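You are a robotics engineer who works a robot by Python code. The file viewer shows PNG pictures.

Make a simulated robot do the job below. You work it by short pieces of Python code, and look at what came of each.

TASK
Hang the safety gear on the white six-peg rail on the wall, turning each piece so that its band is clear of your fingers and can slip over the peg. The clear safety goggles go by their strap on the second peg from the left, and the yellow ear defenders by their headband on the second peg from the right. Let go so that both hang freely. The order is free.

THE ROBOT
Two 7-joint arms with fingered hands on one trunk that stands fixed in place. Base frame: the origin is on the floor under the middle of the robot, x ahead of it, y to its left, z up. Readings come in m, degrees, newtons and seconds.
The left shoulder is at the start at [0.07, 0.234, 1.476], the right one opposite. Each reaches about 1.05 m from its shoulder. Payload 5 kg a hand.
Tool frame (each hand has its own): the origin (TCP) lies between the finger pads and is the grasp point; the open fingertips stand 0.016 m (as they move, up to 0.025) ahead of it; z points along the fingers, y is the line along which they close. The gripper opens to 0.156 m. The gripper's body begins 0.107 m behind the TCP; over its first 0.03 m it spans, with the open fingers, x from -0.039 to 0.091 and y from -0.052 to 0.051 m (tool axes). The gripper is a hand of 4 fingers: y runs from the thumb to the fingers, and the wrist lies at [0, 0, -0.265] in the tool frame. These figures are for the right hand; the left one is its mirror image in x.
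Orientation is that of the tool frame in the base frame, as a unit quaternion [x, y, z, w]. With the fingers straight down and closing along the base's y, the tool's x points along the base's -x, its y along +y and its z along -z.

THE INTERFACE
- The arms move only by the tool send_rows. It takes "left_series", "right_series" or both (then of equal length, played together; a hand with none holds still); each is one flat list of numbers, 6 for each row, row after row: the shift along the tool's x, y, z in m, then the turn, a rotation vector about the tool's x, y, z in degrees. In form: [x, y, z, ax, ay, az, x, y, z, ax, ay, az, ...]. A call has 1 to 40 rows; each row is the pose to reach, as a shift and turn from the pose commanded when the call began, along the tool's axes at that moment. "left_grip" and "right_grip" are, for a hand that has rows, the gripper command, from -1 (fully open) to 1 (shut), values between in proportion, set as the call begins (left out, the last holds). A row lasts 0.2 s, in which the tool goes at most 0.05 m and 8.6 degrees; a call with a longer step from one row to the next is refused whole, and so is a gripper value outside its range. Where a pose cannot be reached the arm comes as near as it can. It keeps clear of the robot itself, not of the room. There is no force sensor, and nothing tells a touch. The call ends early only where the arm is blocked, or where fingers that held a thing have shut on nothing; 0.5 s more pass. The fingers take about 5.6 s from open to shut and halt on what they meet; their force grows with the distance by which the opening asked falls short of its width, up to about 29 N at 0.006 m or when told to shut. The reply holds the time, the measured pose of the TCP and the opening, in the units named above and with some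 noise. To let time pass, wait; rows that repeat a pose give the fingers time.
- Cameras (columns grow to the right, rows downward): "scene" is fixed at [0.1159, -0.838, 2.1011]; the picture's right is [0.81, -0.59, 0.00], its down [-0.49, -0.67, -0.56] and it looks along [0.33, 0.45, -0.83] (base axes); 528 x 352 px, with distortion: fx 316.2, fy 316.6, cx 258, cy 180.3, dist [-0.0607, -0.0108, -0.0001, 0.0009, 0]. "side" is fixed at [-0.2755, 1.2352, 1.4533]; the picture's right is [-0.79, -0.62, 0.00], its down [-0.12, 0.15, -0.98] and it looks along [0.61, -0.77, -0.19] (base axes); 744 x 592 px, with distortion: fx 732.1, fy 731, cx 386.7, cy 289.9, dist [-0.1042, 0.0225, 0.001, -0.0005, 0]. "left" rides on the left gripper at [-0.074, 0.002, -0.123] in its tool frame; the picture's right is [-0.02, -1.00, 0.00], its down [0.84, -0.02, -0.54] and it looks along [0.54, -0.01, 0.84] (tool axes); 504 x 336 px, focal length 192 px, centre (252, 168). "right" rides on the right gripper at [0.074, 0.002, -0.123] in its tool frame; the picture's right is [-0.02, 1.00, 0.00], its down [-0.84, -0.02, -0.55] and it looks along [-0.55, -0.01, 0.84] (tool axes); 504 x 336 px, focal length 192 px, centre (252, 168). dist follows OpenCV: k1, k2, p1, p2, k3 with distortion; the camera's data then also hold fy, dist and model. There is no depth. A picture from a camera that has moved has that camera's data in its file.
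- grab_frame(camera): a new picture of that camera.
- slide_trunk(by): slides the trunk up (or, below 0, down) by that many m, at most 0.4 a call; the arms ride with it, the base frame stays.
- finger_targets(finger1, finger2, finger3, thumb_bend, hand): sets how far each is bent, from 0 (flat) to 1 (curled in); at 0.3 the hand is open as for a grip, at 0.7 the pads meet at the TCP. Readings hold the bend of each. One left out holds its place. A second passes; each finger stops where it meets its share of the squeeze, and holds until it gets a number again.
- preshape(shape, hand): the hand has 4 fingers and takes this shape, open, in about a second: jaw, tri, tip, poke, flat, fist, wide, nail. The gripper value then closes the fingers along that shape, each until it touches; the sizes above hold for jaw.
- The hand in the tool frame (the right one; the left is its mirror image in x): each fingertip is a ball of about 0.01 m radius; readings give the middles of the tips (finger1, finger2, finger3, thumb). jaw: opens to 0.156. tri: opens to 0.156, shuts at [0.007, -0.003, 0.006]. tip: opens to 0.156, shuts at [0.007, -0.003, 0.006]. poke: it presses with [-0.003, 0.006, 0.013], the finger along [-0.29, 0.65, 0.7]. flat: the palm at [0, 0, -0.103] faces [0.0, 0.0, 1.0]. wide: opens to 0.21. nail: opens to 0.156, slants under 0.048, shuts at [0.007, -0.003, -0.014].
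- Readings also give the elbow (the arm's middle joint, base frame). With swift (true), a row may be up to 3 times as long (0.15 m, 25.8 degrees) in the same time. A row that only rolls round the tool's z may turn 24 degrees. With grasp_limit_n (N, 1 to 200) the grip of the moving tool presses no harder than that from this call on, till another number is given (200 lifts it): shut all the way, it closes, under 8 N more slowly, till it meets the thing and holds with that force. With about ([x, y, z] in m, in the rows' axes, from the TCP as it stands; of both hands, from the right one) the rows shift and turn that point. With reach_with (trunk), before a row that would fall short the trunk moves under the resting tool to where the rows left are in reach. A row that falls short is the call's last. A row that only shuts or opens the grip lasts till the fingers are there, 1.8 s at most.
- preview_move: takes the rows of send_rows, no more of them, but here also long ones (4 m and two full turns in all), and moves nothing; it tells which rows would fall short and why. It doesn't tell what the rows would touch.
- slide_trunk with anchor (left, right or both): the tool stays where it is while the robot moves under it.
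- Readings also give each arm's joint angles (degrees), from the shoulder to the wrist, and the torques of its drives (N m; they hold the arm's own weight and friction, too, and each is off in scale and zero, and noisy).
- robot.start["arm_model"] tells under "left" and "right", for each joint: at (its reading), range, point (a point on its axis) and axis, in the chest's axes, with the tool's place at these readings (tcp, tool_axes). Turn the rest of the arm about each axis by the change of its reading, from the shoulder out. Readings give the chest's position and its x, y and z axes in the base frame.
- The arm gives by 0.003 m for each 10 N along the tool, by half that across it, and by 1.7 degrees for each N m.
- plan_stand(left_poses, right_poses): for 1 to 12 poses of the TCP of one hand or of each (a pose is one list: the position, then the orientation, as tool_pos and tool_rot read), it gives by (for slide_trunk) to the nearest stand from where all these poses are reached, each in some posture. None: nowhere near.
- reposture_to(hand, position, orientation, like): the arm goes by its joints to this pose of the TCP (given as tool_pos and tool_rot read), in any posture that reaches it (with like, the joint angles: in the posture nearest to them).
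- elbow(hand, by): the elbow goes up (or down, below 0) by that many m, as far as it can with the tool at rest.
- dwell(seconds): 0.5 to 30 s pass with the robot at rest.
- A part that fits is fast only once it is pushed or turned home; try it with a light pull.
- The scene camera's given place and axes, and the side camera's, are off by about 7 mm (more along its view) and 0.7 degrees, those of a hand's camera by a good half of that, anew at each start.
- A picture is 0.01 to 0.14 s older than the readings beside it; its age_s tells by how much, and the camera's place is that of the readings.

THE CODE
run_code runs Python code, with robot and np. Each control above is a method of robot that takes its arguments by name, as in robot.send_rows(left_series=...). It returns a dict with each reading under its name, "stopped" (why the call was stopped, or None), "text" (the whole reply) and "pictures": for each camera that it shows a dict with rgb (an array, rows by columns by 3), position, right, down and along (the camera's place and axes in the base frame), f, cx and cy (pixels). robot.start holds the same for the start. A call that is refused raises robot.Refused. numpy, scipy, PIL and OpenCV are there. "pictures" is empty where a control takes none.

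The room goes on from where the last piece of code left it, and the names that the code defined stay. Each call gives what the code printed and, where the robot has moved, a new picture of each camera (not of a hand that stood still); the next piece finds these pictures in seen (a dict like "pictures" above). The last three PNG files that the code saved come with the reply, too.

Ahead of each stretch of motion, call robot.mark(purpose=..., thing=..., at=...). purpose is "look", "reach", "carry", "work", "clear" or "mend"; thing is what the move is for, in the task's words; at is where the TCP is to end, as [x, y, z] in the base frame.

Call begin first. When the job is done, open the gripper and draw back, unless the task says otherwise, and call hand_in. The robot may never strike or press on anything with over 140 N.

Request:
begin()

```text
The code runs in /workdir/runs/start0.
clock: 0.0
left_tool_pos: [0.4339, 0.1288, 1.4088]
left_tool_rot: [0.0, 1.0, -0.001, 0.0]
left_finger_gap: 0.1559
left_shape: jaw
left_bend: [0.3, 0.3, 0.3, 0.3]
left_fingertips: [[-0.0222, 0.0881, 0.0066], [0.0225, 0.0881, 0.0062], [0.0219, -0.0875, 0.0056], [-0.0221, -0.0888, 0.0057]]
left_joint angles: [-15.1, 137.7, 35.1, 117.8, -44.0, 78.9, -45.3]
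left_joint torques: [14.48, 4.76, 9.49, -7.67, 1.24, 0.11, 0.03]
left_elbow: [0.167, 0.4552, 1.7315]
right_tool_pos: [0.4423, -0.3012, 1.4163]
right_tool_rot: [0.0, 1.0, -0.001, 0.001]
right_finger_gap: 0.1559
right_shape: jaw
right_bend: [0.3, 0.3, 0.3, 0.3]
right_fingertips: [[0.0222, 0.087, 0.0068], [-0.022, 0.0872, 0.0063], [-0.0221, -0.0867, 0.0057], [0.0217, -0.0861, 0.0054]]
right_joint angles: [4.9, 120.9, 10.9, 115.9, -55.4, 89.8, 117.6]
right_joint torques: [13.39, 9.86, 14.64, -7.04, 1.27, 0.03, -0.09]
right_elbow: [0.0867, -0.5328, 1.6625]
trunk travel left (down, up): [-0.862, 0.078]
chest position: [-0.0005, -0.0001, 1.4765]
chest axes: [[1.0, -0.0004, -0.0001], [0.0004, 1.0, 0.0001], [0.0001, -0.0001, 1.0]]
at 0 s; pictures: scene, right, left, side
```

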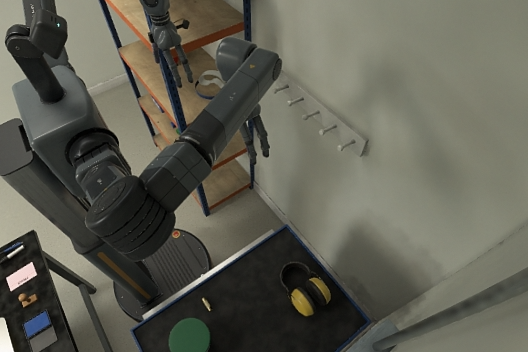

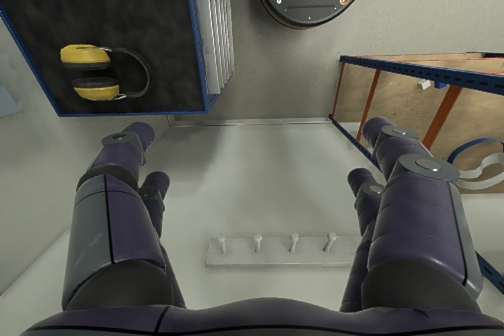

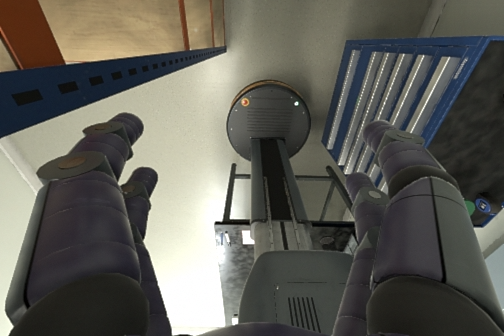

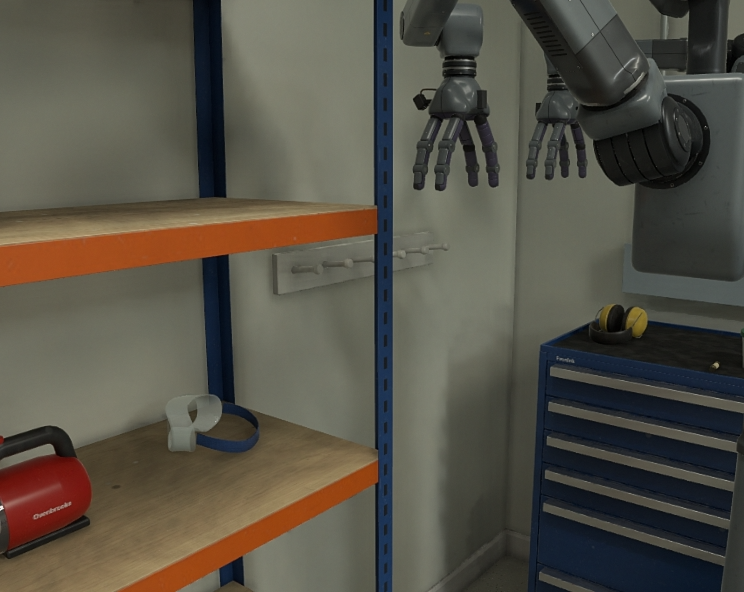

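```python
import cv2, json
from PIL import Image
S=robot.start
print(S.keys())
for k,v in S['pictures'].items():
    print(k,{a:b for a,b in v.items() if a!='rgb'})
print(S['arm_model'])
def crop(p,box,s,name):
    im=Image.fromarray(p['rgb']).crop(box); im=im.resize((im.width*s,im.height*s),Image.BICUBIC); im.save(name)
P=S['pictures']
crop(P['scene'],(170,40,390,180),6,'a.png')
crop(P['scene'],(240,210,380,350),7,'b.png')
crop(P['side'],(140,360,290,480),8,'c.png')
```

```text
dict_keys(['stopped', 'text', 'clock', 'left_tool_pos', 'left_tool_rot', 'left_finger_gap', 'left_shape', 'left_bend', 'left_fingertips', 'left_joint angles', 'left_joint torques', 'left_elbow', 'right_tool_pos', 'right_tool_rot', 'right_finger_gap', 'right_shape', 'right_bend', 'right_fingertips', 'right_joint angles', 'right_joint torques', 'right_elbow', 'trunk travel left (down, up)', 'chest position', 'chest axes', 'pictures', 'arm_model'])
scene {'position': array([ 0.1159, -0.838 ,  2.1011]), 'right': array([ 0.806, -0.592,  0.   ]), 'down': array([-0.4887, -0.6654, -0.5643]), 'along': array([ 0.3341,  0.4548, -0.8256]), 'f': 316.2, 'cx': 258.0, 'cy': 180.3, 'fy': 316.6, 'dist': array([-0.0607, -0.0108, -0.0001,  0.0009,  0.    ]), 'model': 'radial', 'age_s': 0.112}
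right {'position': array([ 0.3686, -0.2975,  1.5407]), 'right': array([0.0256, 0.9996, 0.0022]), 'down': array([ 0.8375, -0.0227,  0.546 ]), 'along': array([ 0.5458, -0.0121, -0.8378]), 'f': 192.5, 'cx': 252.0, 'cy': 168.0, 'age_s': 0.129}
left {'position': array([0.508 , 0.1302, 1.5331]), 'right': array([ 2.390e-02, -9.997e-01, -3.000e-04]), 'down': array([-0.839 , -0.0202,  0.5438]), 'along': array([-0.5436, -0.0127, -0.8392]), 'f': 192.5, 'cx': 252.0, 'cy': 168.0, 'age_s': 0.13}
side {'position': array([-0.2755,  1.2352,  1.4533]), 'right': array([-0.7863, -0.6178,  0.    ]), 'down': array([-0.1188,  0.1512, -0.9813]), 'along': array([ 0.6063, -0.7717, -0.1923]), 'f': 732.1, 'cx': 386.7, 'cy': 289.9, 'fy': 731.0, 'dist': array([-0.1042,  0.0225,  0.001 , -0.0005,  0.    ]), 'model': 'radial', 'age_s': 0.115}
{'left': {'at': [-15.14, 137.71, 35.07, 117.83, -44.01, 78.88, -45.29], 'range': [[-66.0, 170.0], [-23.0, 147.0], [-147.0, 147.0], [2.0, 144.0], [-164.0, 164.0], [-115.0, 115.0], [-172.0, 172.0]], 'point': [[0.0698, 0.1571, 0.0001], [0.0698, 0.2337, 0.0001], [0.0902, 0.3047, 0.0753], [0.167, 0.4563, 0.2562], [0.2806, 0.376, 0.2534], [0.4334, 0.1294, 0.1981], [0.4334, 0.1294, 0.1431]], 'axis': [[0.0, -1.0, 0.0001], [0.9653, 0.0, -0.2611], [-0.1932, -0.673, -0.714], [0.4109, 0.6053, -0.6817], [-0.6977, 0.6901, 0.1922], [0.7032, 0.711, 0.0001], [-0.0006, 0.0004, 1.0]], 'slides': [False, False, False, False, False, False, False], 'tcp': [0.4335, 0.1293, -0.0665], 'tool_axes': [[-1.0, -0.0003, -0.0006], [-0.0003, 1.0, -0.0004], [0.0006, -0.0004, -1.0]]}, 'right': {'at': [4.86, 120.92, 10.93, 115.87, -55.42, 89.79, 117.63], 'range': [[-66.0, 170.0], [-23.0, 147.0], [-147.0, 147.0], [2.0, 144.0], [-164.0, 164.0], [-115.0, 115.0], [-172.0, 172.0]], 'point': [[0.0698, -0.1569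, 0.0001], [0.0698, -0.2335, 0.0001], [0.0652, -0.3239, 0.0541], [0.0862, -0.5317, 0.1881], [0.2186, -0.4932, 0.2064], [0.4422, -0.3003, 0.2056], [0.4422, -0.3002, 0.1506]], 'axis': [[0.0, -1.0, 0.0001], [-0.9964, 0.0, -0.0849], [-0.0436, -0.8578, 0.5121], [-0.2604, 0.5046, 0.8231], [0.8869, 0.462, -0.0026], [-0.462, 0.8869, -0.0003], [0.0011, 0.0002, -1.0]], 'slides': [False, False, False, False, False, False, False], 'tcp': [0.4424, -0.3002, -0.059], 'tool_axes': [[-1.0, 0.0021, -0.0011], [0.0021, 1.0, 0.0002], [0.0011, 0.0002, -1.0]]}}
at 0 s; pictures: a.png, b.png, c.png
```

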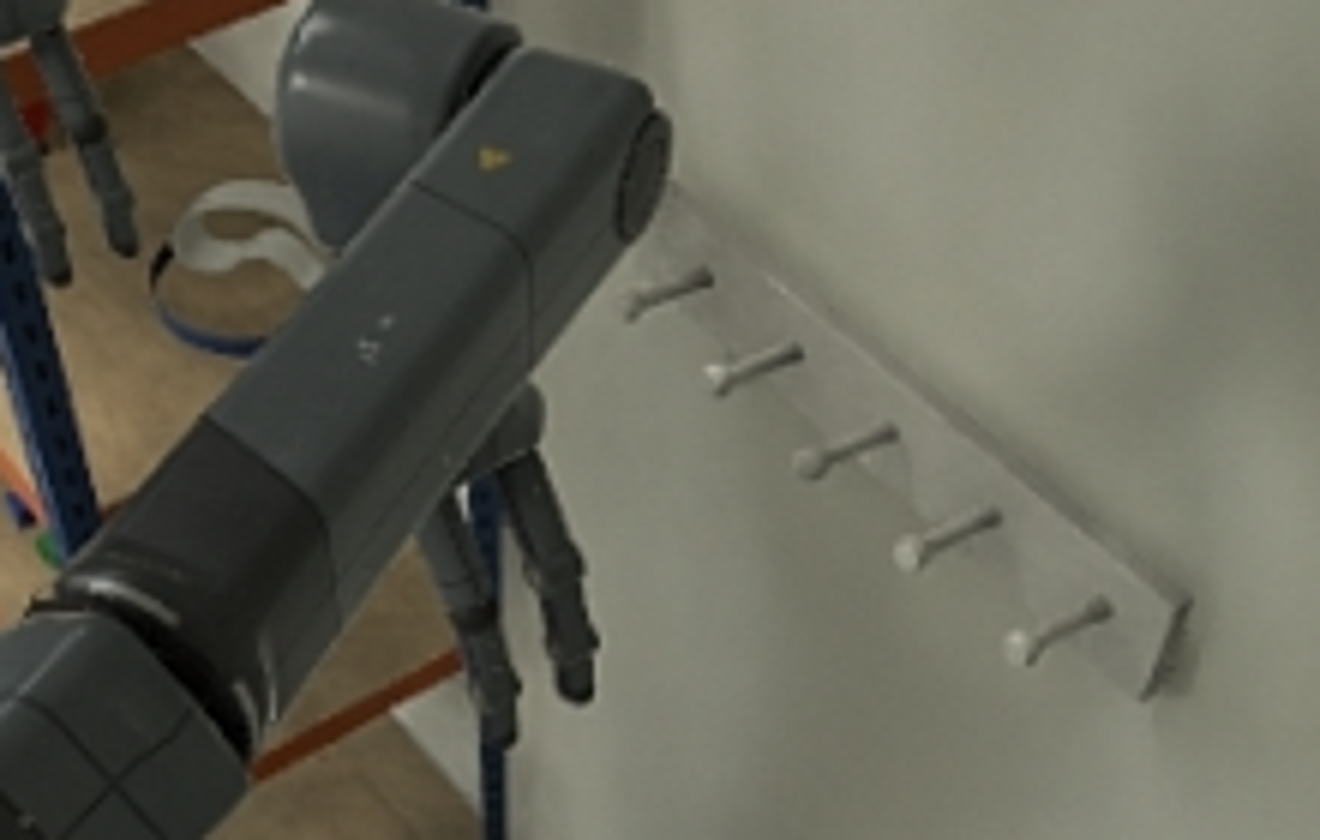

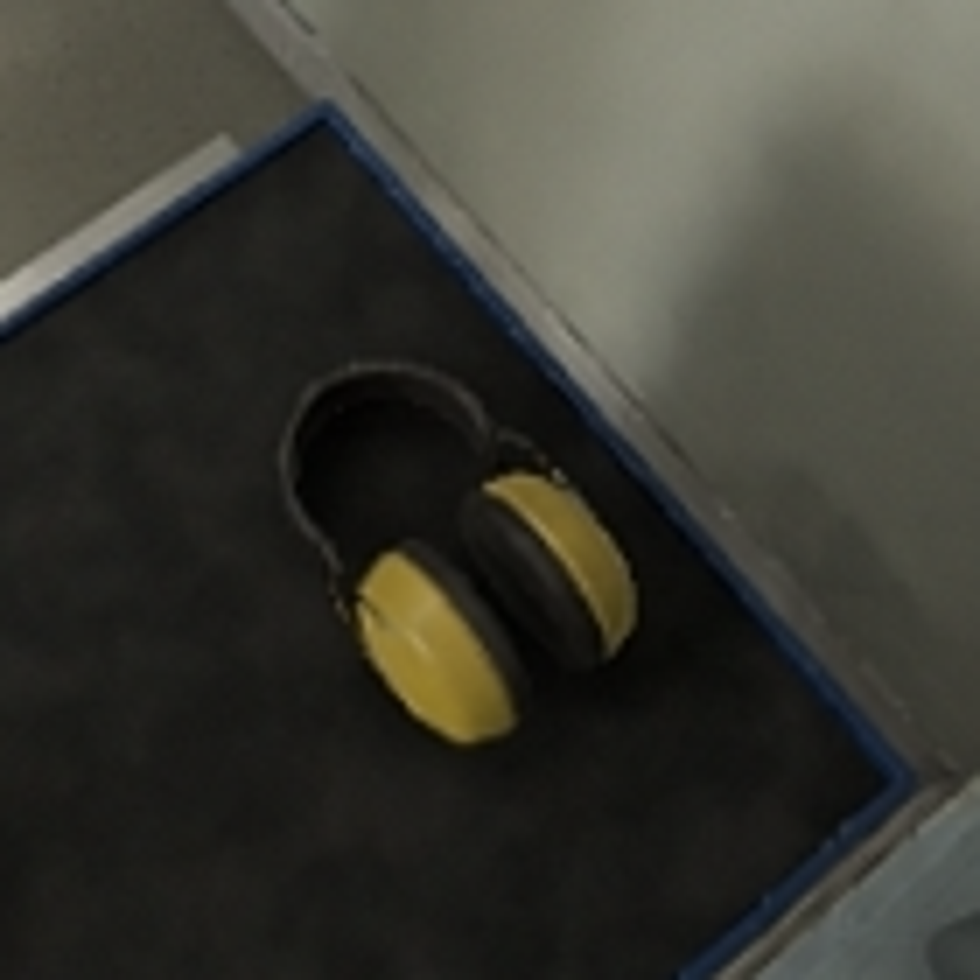

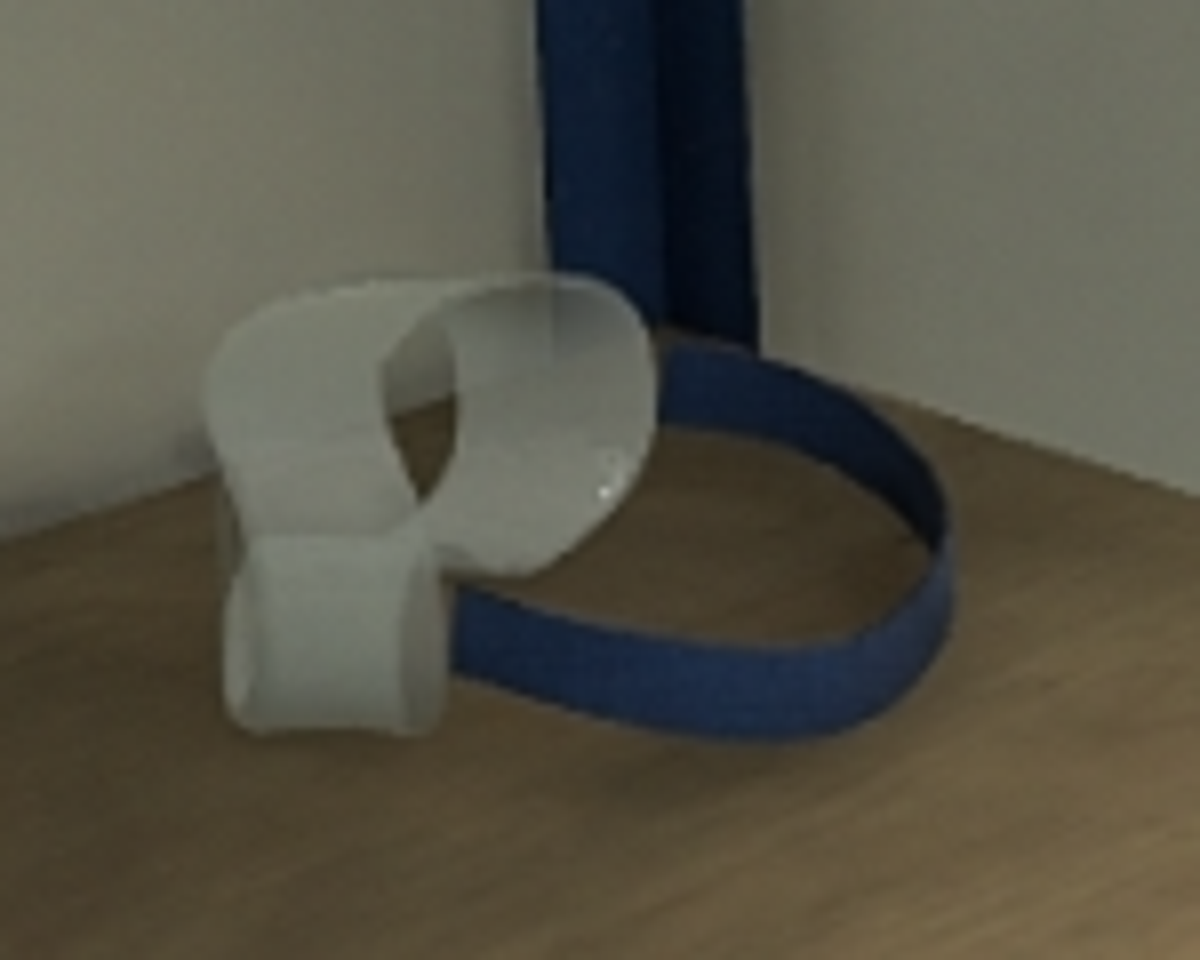

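```python
def avg(cam,n=6):
    fr=[]
    for i in range(n):
        r=robot.grab_frame(camera=cam); p=r['pictures'][cam]; fr.append(p['rgb'].astype(float))
    p=dict(p); p['rgb']=np.clip(np.mean(fr,0),0,255).astype(np.uint8); return p
P0={c:avg(c,4) for c in ['scene','side','right','left']}
def crop(p,box,s,name,gain=1.0,gamma=1.0,grid=False):
    a=p['rgb'].astype(float)/255
    a=np.clip((a**gamma)*gain,0,1)
    im=Image.fromarray((a*255).astype(np.uint8)).crop(box); im=im.resize((im.width*s,im.height*s),Image.BICUBIC); im.save(name)
crop(P0['side'],(260,210,470,310),6,'a.png',1.4)
crop(P0['side'],(570,285,680,365),10,'b.png',1.3,0.7)
crop(P0['right'],(0,0,504,336),3,'c.png',1.1,0.8)
```

```text
at 0 s; pictures: a.png, b.png, c.png
```

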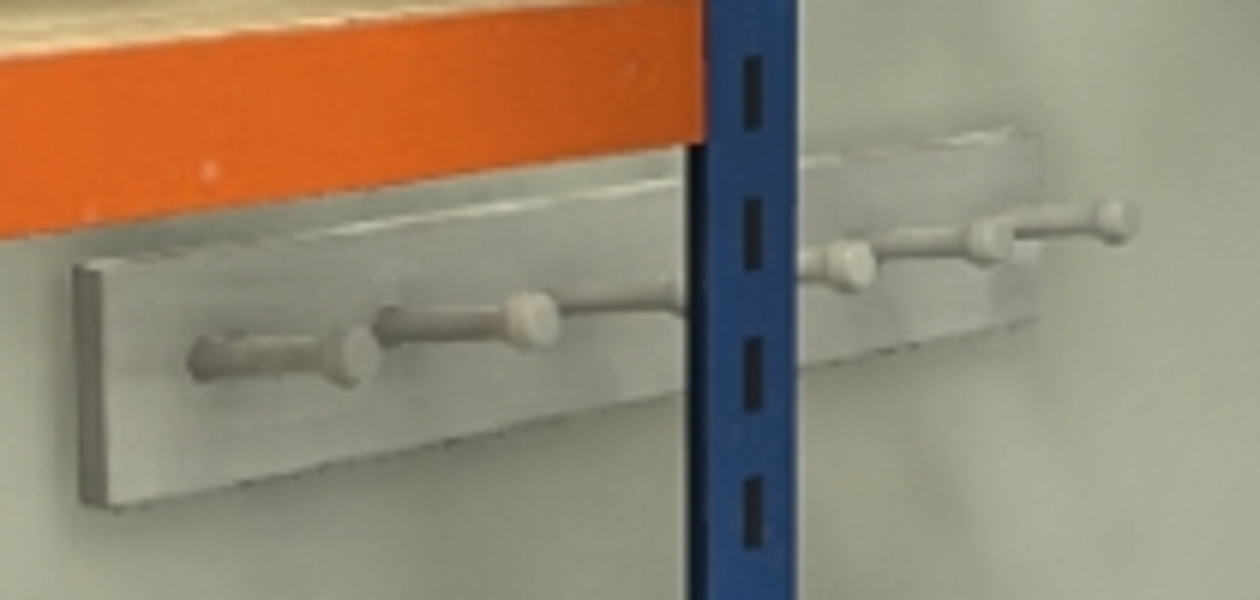

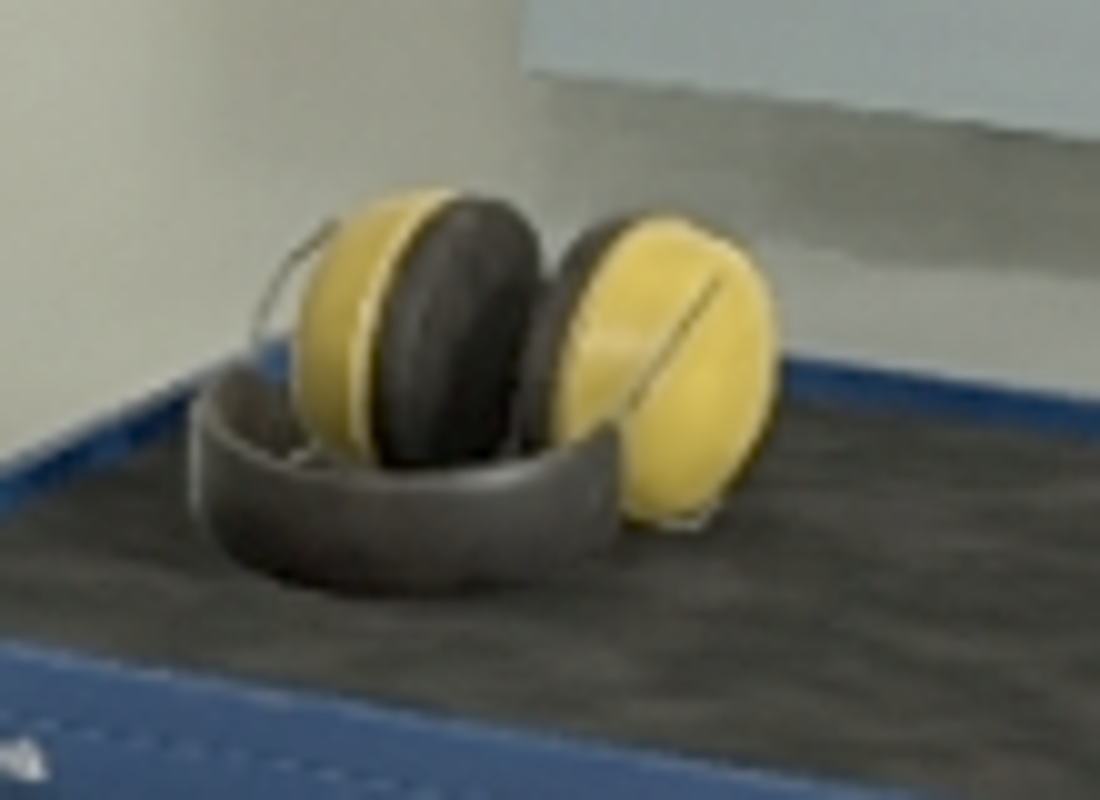

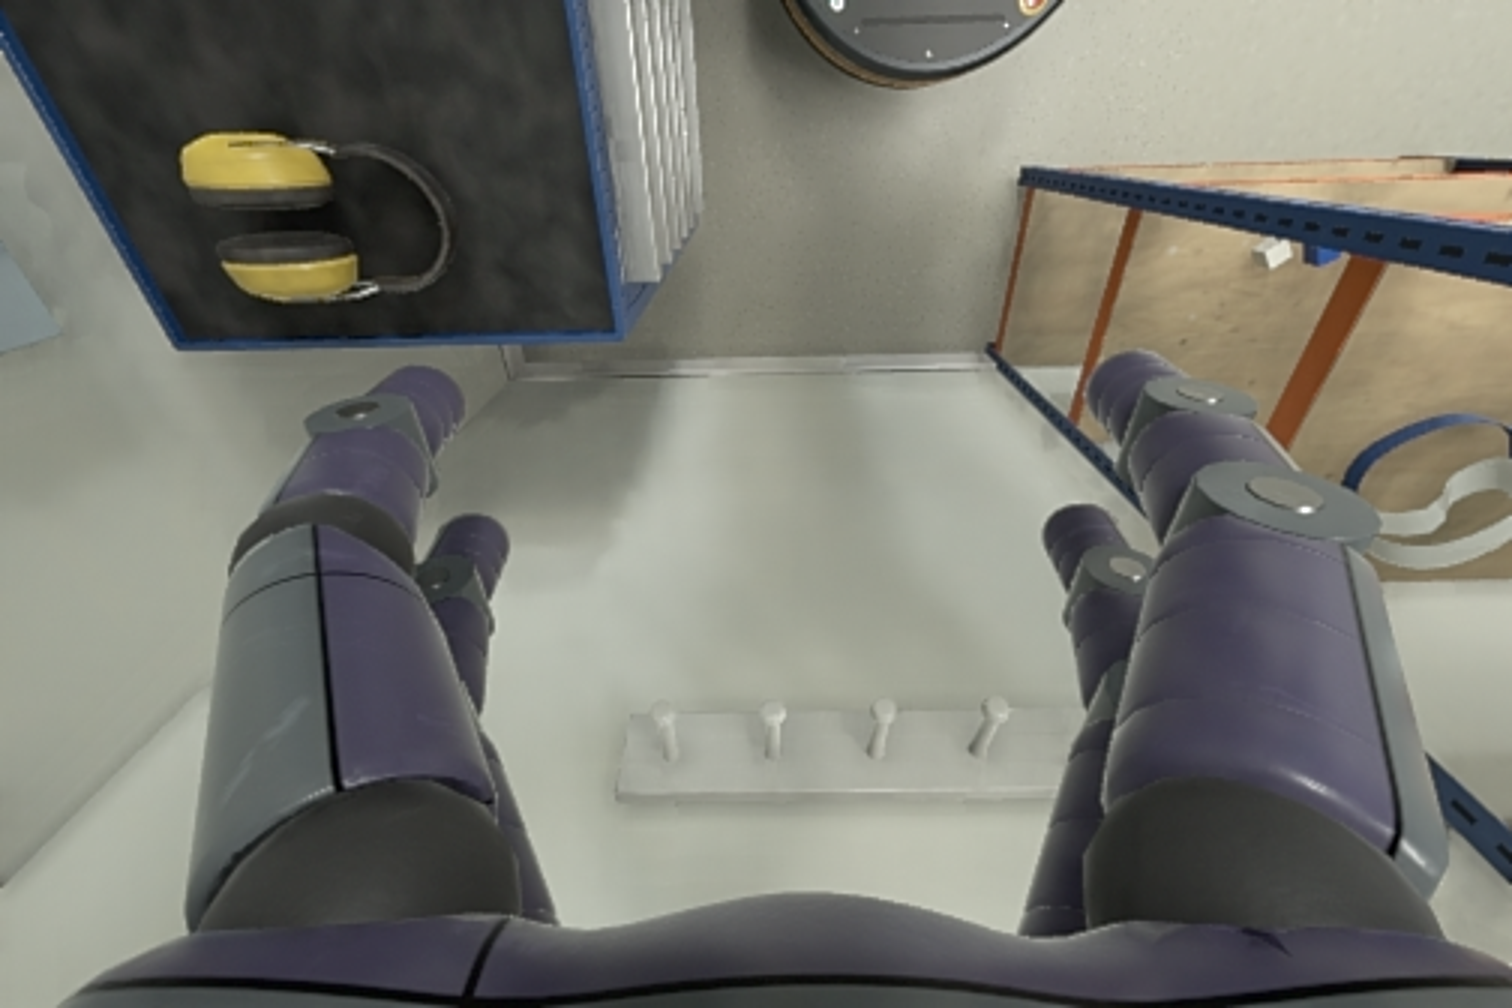

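```python
from scipy.spatial.transform import Rotation as Rot
from scipy.optimize import least_squares
np.set_printoptions(precision=4,suppress=True,linewidth=150)
def Kd(p):
    K=np.array([[p['f'],0,p['cx']],[0,p.get('fy',p['f']),p['cy']],[0,0,1.]]); return K,np.array(p.get('dist',np.zeros(5)),float)
def RC(p):
    R=np.array([p['right'],p['down'],p['along']]).T
    u,s,vt=np.linalg.svd(R); return u@vt
def ray(p,uv):
    K,d=Kd(p); n=cv2.undistortPoints(np.array([[uv]],float),K,d)[0,0]
    v=RC(p)@np.array([n[0],n[1],1]); return np.array(p['position']),v/np.linalg.norm(v)
def proj(p,X):
    X=np.atleast_2d(np.array(X,float)); K,d=Kd(p); c=(X-p['position'])@RC(p)
    x=c[:,0]/c[:,2]; y=c[:,1]/c[:,2]; r2=x*x+y*y
    k=1+d[0]*r2+d[1]*r2**2
    xd=x*k+2*d[2]*x*y+d[3]*(r2+2*x*x); yd=y*k+d[2]*(r2+2*y*y)+2*d[3]*x*y
    return np.c_[K[0,0]*xd+K[0,2],K[1,1]*yd+K[1,2]]
def tri(obs):
    A=np.zeros((3,3));b=np.zeros(3)
    for p,uv in obs:
        o,v=ray(p,uv);M=np.eye(3)-np.outer(v,v);A+=M;b+=M@o
    X=np.linalg.solve(A,b)
    return X,[np.round(proj(p,X)[0]-uv,1) for p,uv in obs]
def onz(p,uv,z,ax=2):
    o,v=ray(p,uv); return o+v*(z-o[ax])/v[ax]
def C(b,s): return lambda u,v:(b[0]+u/s,b[1]+v/s)
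sc=C((170,40),6); sd=C((260,210),6); rr=C((0,0),3); sc2=C((240,210),7); sd2=C((570,285),10); sd3=C((140,360),8)
F={
'k2':{'scene':sc(630,301),'side':sd(532,320)},
'b2':{'scene':sc(706,277),'side':sd(386,326)},
'k3':{'scene':sc(718,377),'right':rr(995,710)},
'k4':{'scene':sc(808,463),'side':sd(850,265),'right':rr(882,712)},
'k5':{'scene':sc(908,553),'side':sd(990,241),'right':rr(773,714)},
'k6':{'scene':sc(1019,647),'side':sd(1115,219),'right':rr(663,713)},
'b3':{'scene':sc(796,353),'right':rr(978,750)},
'b4':{'scene':sc(890,433),'right':rr(875,753)},
'b5':{'scene':sc(994,517),'right':rr(771,755)},
'b6':{'scene':sc(1104,607),'right':rr(671,755)},
'railTR':{'scene':sc(1183,603),'side':sd(1038,130),'right':rr(617,797)},
'railBR':{'scene':sc(1143,698),'side':sd(1038,318),'right':rr(630,714)},
'cabFront':{'scene':sc2(326,102),'right':rr(622,340),'side':(541.5,345)},
'cabBack':{'scene':sc2(915,776),'right':rr(176,349)},
'bandtop':{'scene':sc2(320,383),'right':rr(452,228),'side':sd2(310,465)},
}
for k,o in F.items():
    print(k,*tri([(P0[c],uv) for c,uv in o.items()]))
crop(P0['side'],(0,150,420,592),3,'a.png',1.3,0.9)
crop(P0['scene'],(90,0,290,230),5,'b.png',1.3,0.8)
crop(P0['left'],(0,0,504,336),3,'c.png',1.0,0.9)
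```

```text
k2 [ 0.8154 -0.0073  1.1957] [array([-0.3,  1.2]), array([-1.5, -1.7])]
b2 [ 0.8886 -0.0066  1.1845] [array([-0.2,  0.7]), array([-0.8, -1. ])]
k3 [ 0.8327 -0.0871  1.187 ] [array([-0.2, -1.4]), array([-1.8, -1.5])]
k4 [ 0.8131 -0.2     1.1973] [array([-0.9, -0.3]), array([-2.6, -2.5]), array([-2.7, -2.9])]
k5 [ 0.8132 -0.2993  1.1963] [array([-0.8, -0.5]), array([-2.8, -2.4]), array([-2.5, -3.2])]
k6 [ 0.8153 -0.3997  1.1941] [array([-0.8,  0. ]), array([-2.7, -1.9]), array([-1.9, -2.4])]
b3 [ 0.9027 -0.0906  1.1794] [array([-0.4, -2.1]), array([-2.5, -2.2])]
b4 [ 0.9003 -0.1948  1.1819] [array([-0.1, -2.1]), array([-1.9, -2.3])]
b5 [ 0.9001 -0.2988  1.1834] [array([ 0.2, -1.7]), array([-1.2, -2. ])]
b6 [ 0.9015 -0.3999  1.182 ] [array([ 0.3, -1.3]), array([-0.7, -1.6])]
railTR [ 0.8952 -0.4501  1.2263] [array([-1.2,  0.4]), array([-3.4, -2.6]), array([-2.3, -2.6])]
railBR [ 0.8939 -0.4521  1.1356] [array([-0.9,  0.4]), array([-2.9, -2.1]), array([-1.5, -1.9])]
cabFront [ 0.5436 -0.4442  0.9505] [array([-0.9,  0. ]), array([-2. , -1.4]), array([-3.1, -0.3])]
cabBack [ 0.5471 -0.9044  0.9483] [array([-0.3,  0.2]), array([0.1, 0.4])]
bandtop [ 0.4326 -0.5758  0.9738] [array([-0.5, -0.7]), array([-2.9, -1.6]), array([-1.9,  1. ])]
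at 0 s; pictures: a.png, b.png, c.png
```

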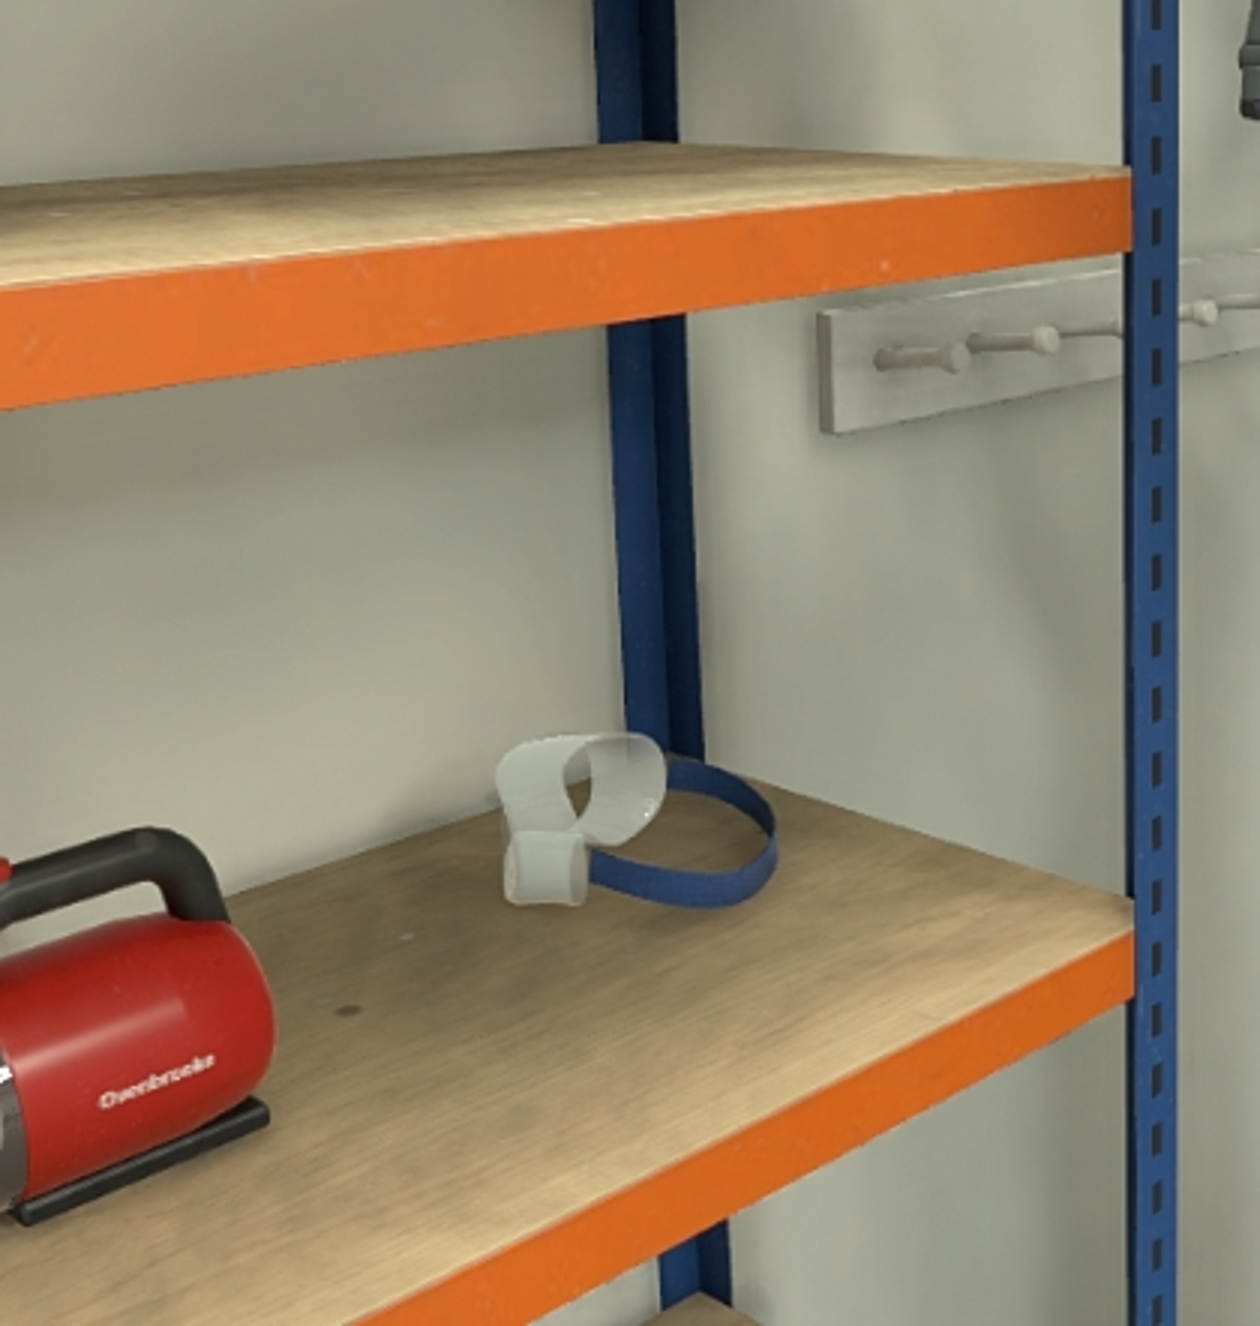

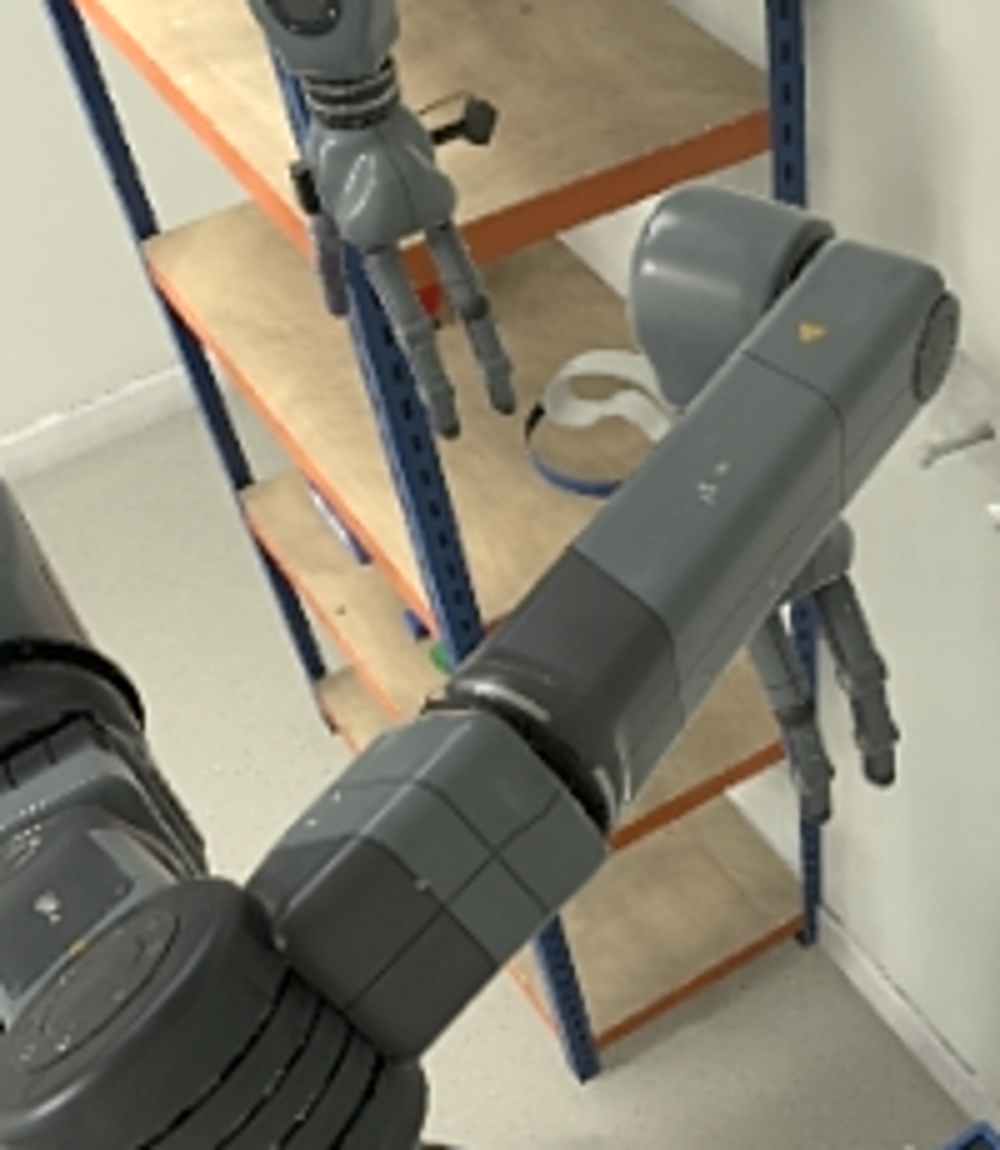

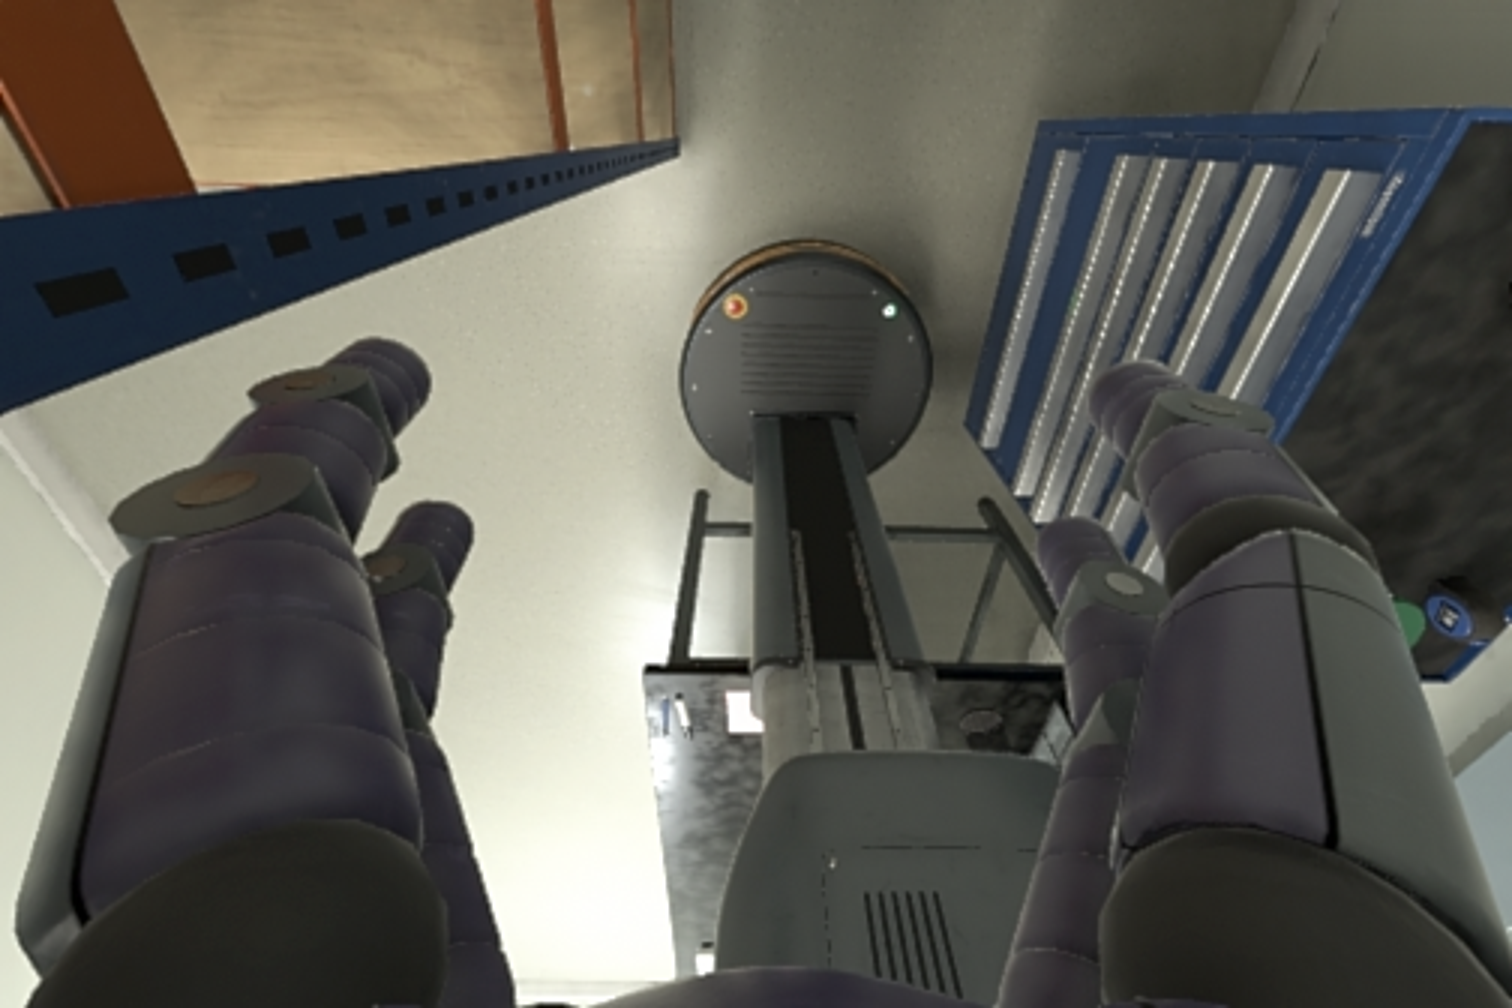

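```python
def pose(r,h): return np.array(r[h+'_tool_pos']),Rot.from_quat(r[h+'_tool_rot'])
def tips(r,h):
    p,R=pose(r,h); return p+R.apply(np.array(r[h+'_fingertips']))
def show(p,box,s,name,pts=None,gain=1.2,gamma=0.85,lines=None):
    a=p['rgb'].astype(float)/255
    a=np.clip((a**gamma)*gain,0,1)
    im=Image.fromarray((a*255).astype(np.uint8)).crop(box); im=np.array(im.resize((im.width*s,im.height*s),Image.BICUBIC))
    if pts is not None:
        for i,uv in enumerate(proj(p,pts)):
            q=((uv-np.array(box[:2]))*s)
            if np.all(np.abs(q)<1e4): cv2.circle(im,tuple(q.round().astype(int)),3,(255,0,0),-1)
    if lines is not None:
        for L in lines:
            q=((proj(p,L)-np.array(box[:2]))*s).round().astype(np.int32)
            cv2.polylines(im,[q],False,(0,255,0),1)
    Image.fromarray(im).save(name)
T=np.r_[tips(S,'left'),tips(S,'right')]
print(T); print(proj(P0['side'],T)); print(proj(P0['scene'],T))
show(P0['side'],(390,40,620,210),6,'a.png',T)
show(P0['scene'],(140,40,290,180),7,'b.png',T)
show(P0['right'],(324,30,504,230),6,'c.png',T,gain=1.0)
```

```text
[[ 0.4561  0.2169  1.402 ]
 [ 0.4114  0.2169  1.4024]
 [ 0.412   0.0413  1.4034]
 [ 0.456   0.04    1.4033]
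 [ 0.4201 -0.2142  1.4093]
 [ 0.4643 -0.214   1.4099]
 [ 0.4644 -0.3879  1.4108]
 [ 0.4206 -0.3873  1.411 ]]
[[418.4058 177.8392]
 [440.263  178.3271]
 [493.1398 174.8962]
 [473.1695 174.3037]
 [549.9926 168.9413]
 [531.3355 168.1687]
 [565.2117 166.4582]
 [582.512  166.827 ]]
[[165.0103  54.2932]
 [154.175   58.5586]
 [176.0171  82.3811]
 [187.4462  77.6748]
 [217.1214 123.1087]
 [229.2488 116.7748]
 [263.1205 151.789 ]
 [250.3456 158.8551]]
at 0 s; pictures: a.png, b.png, c.png
```

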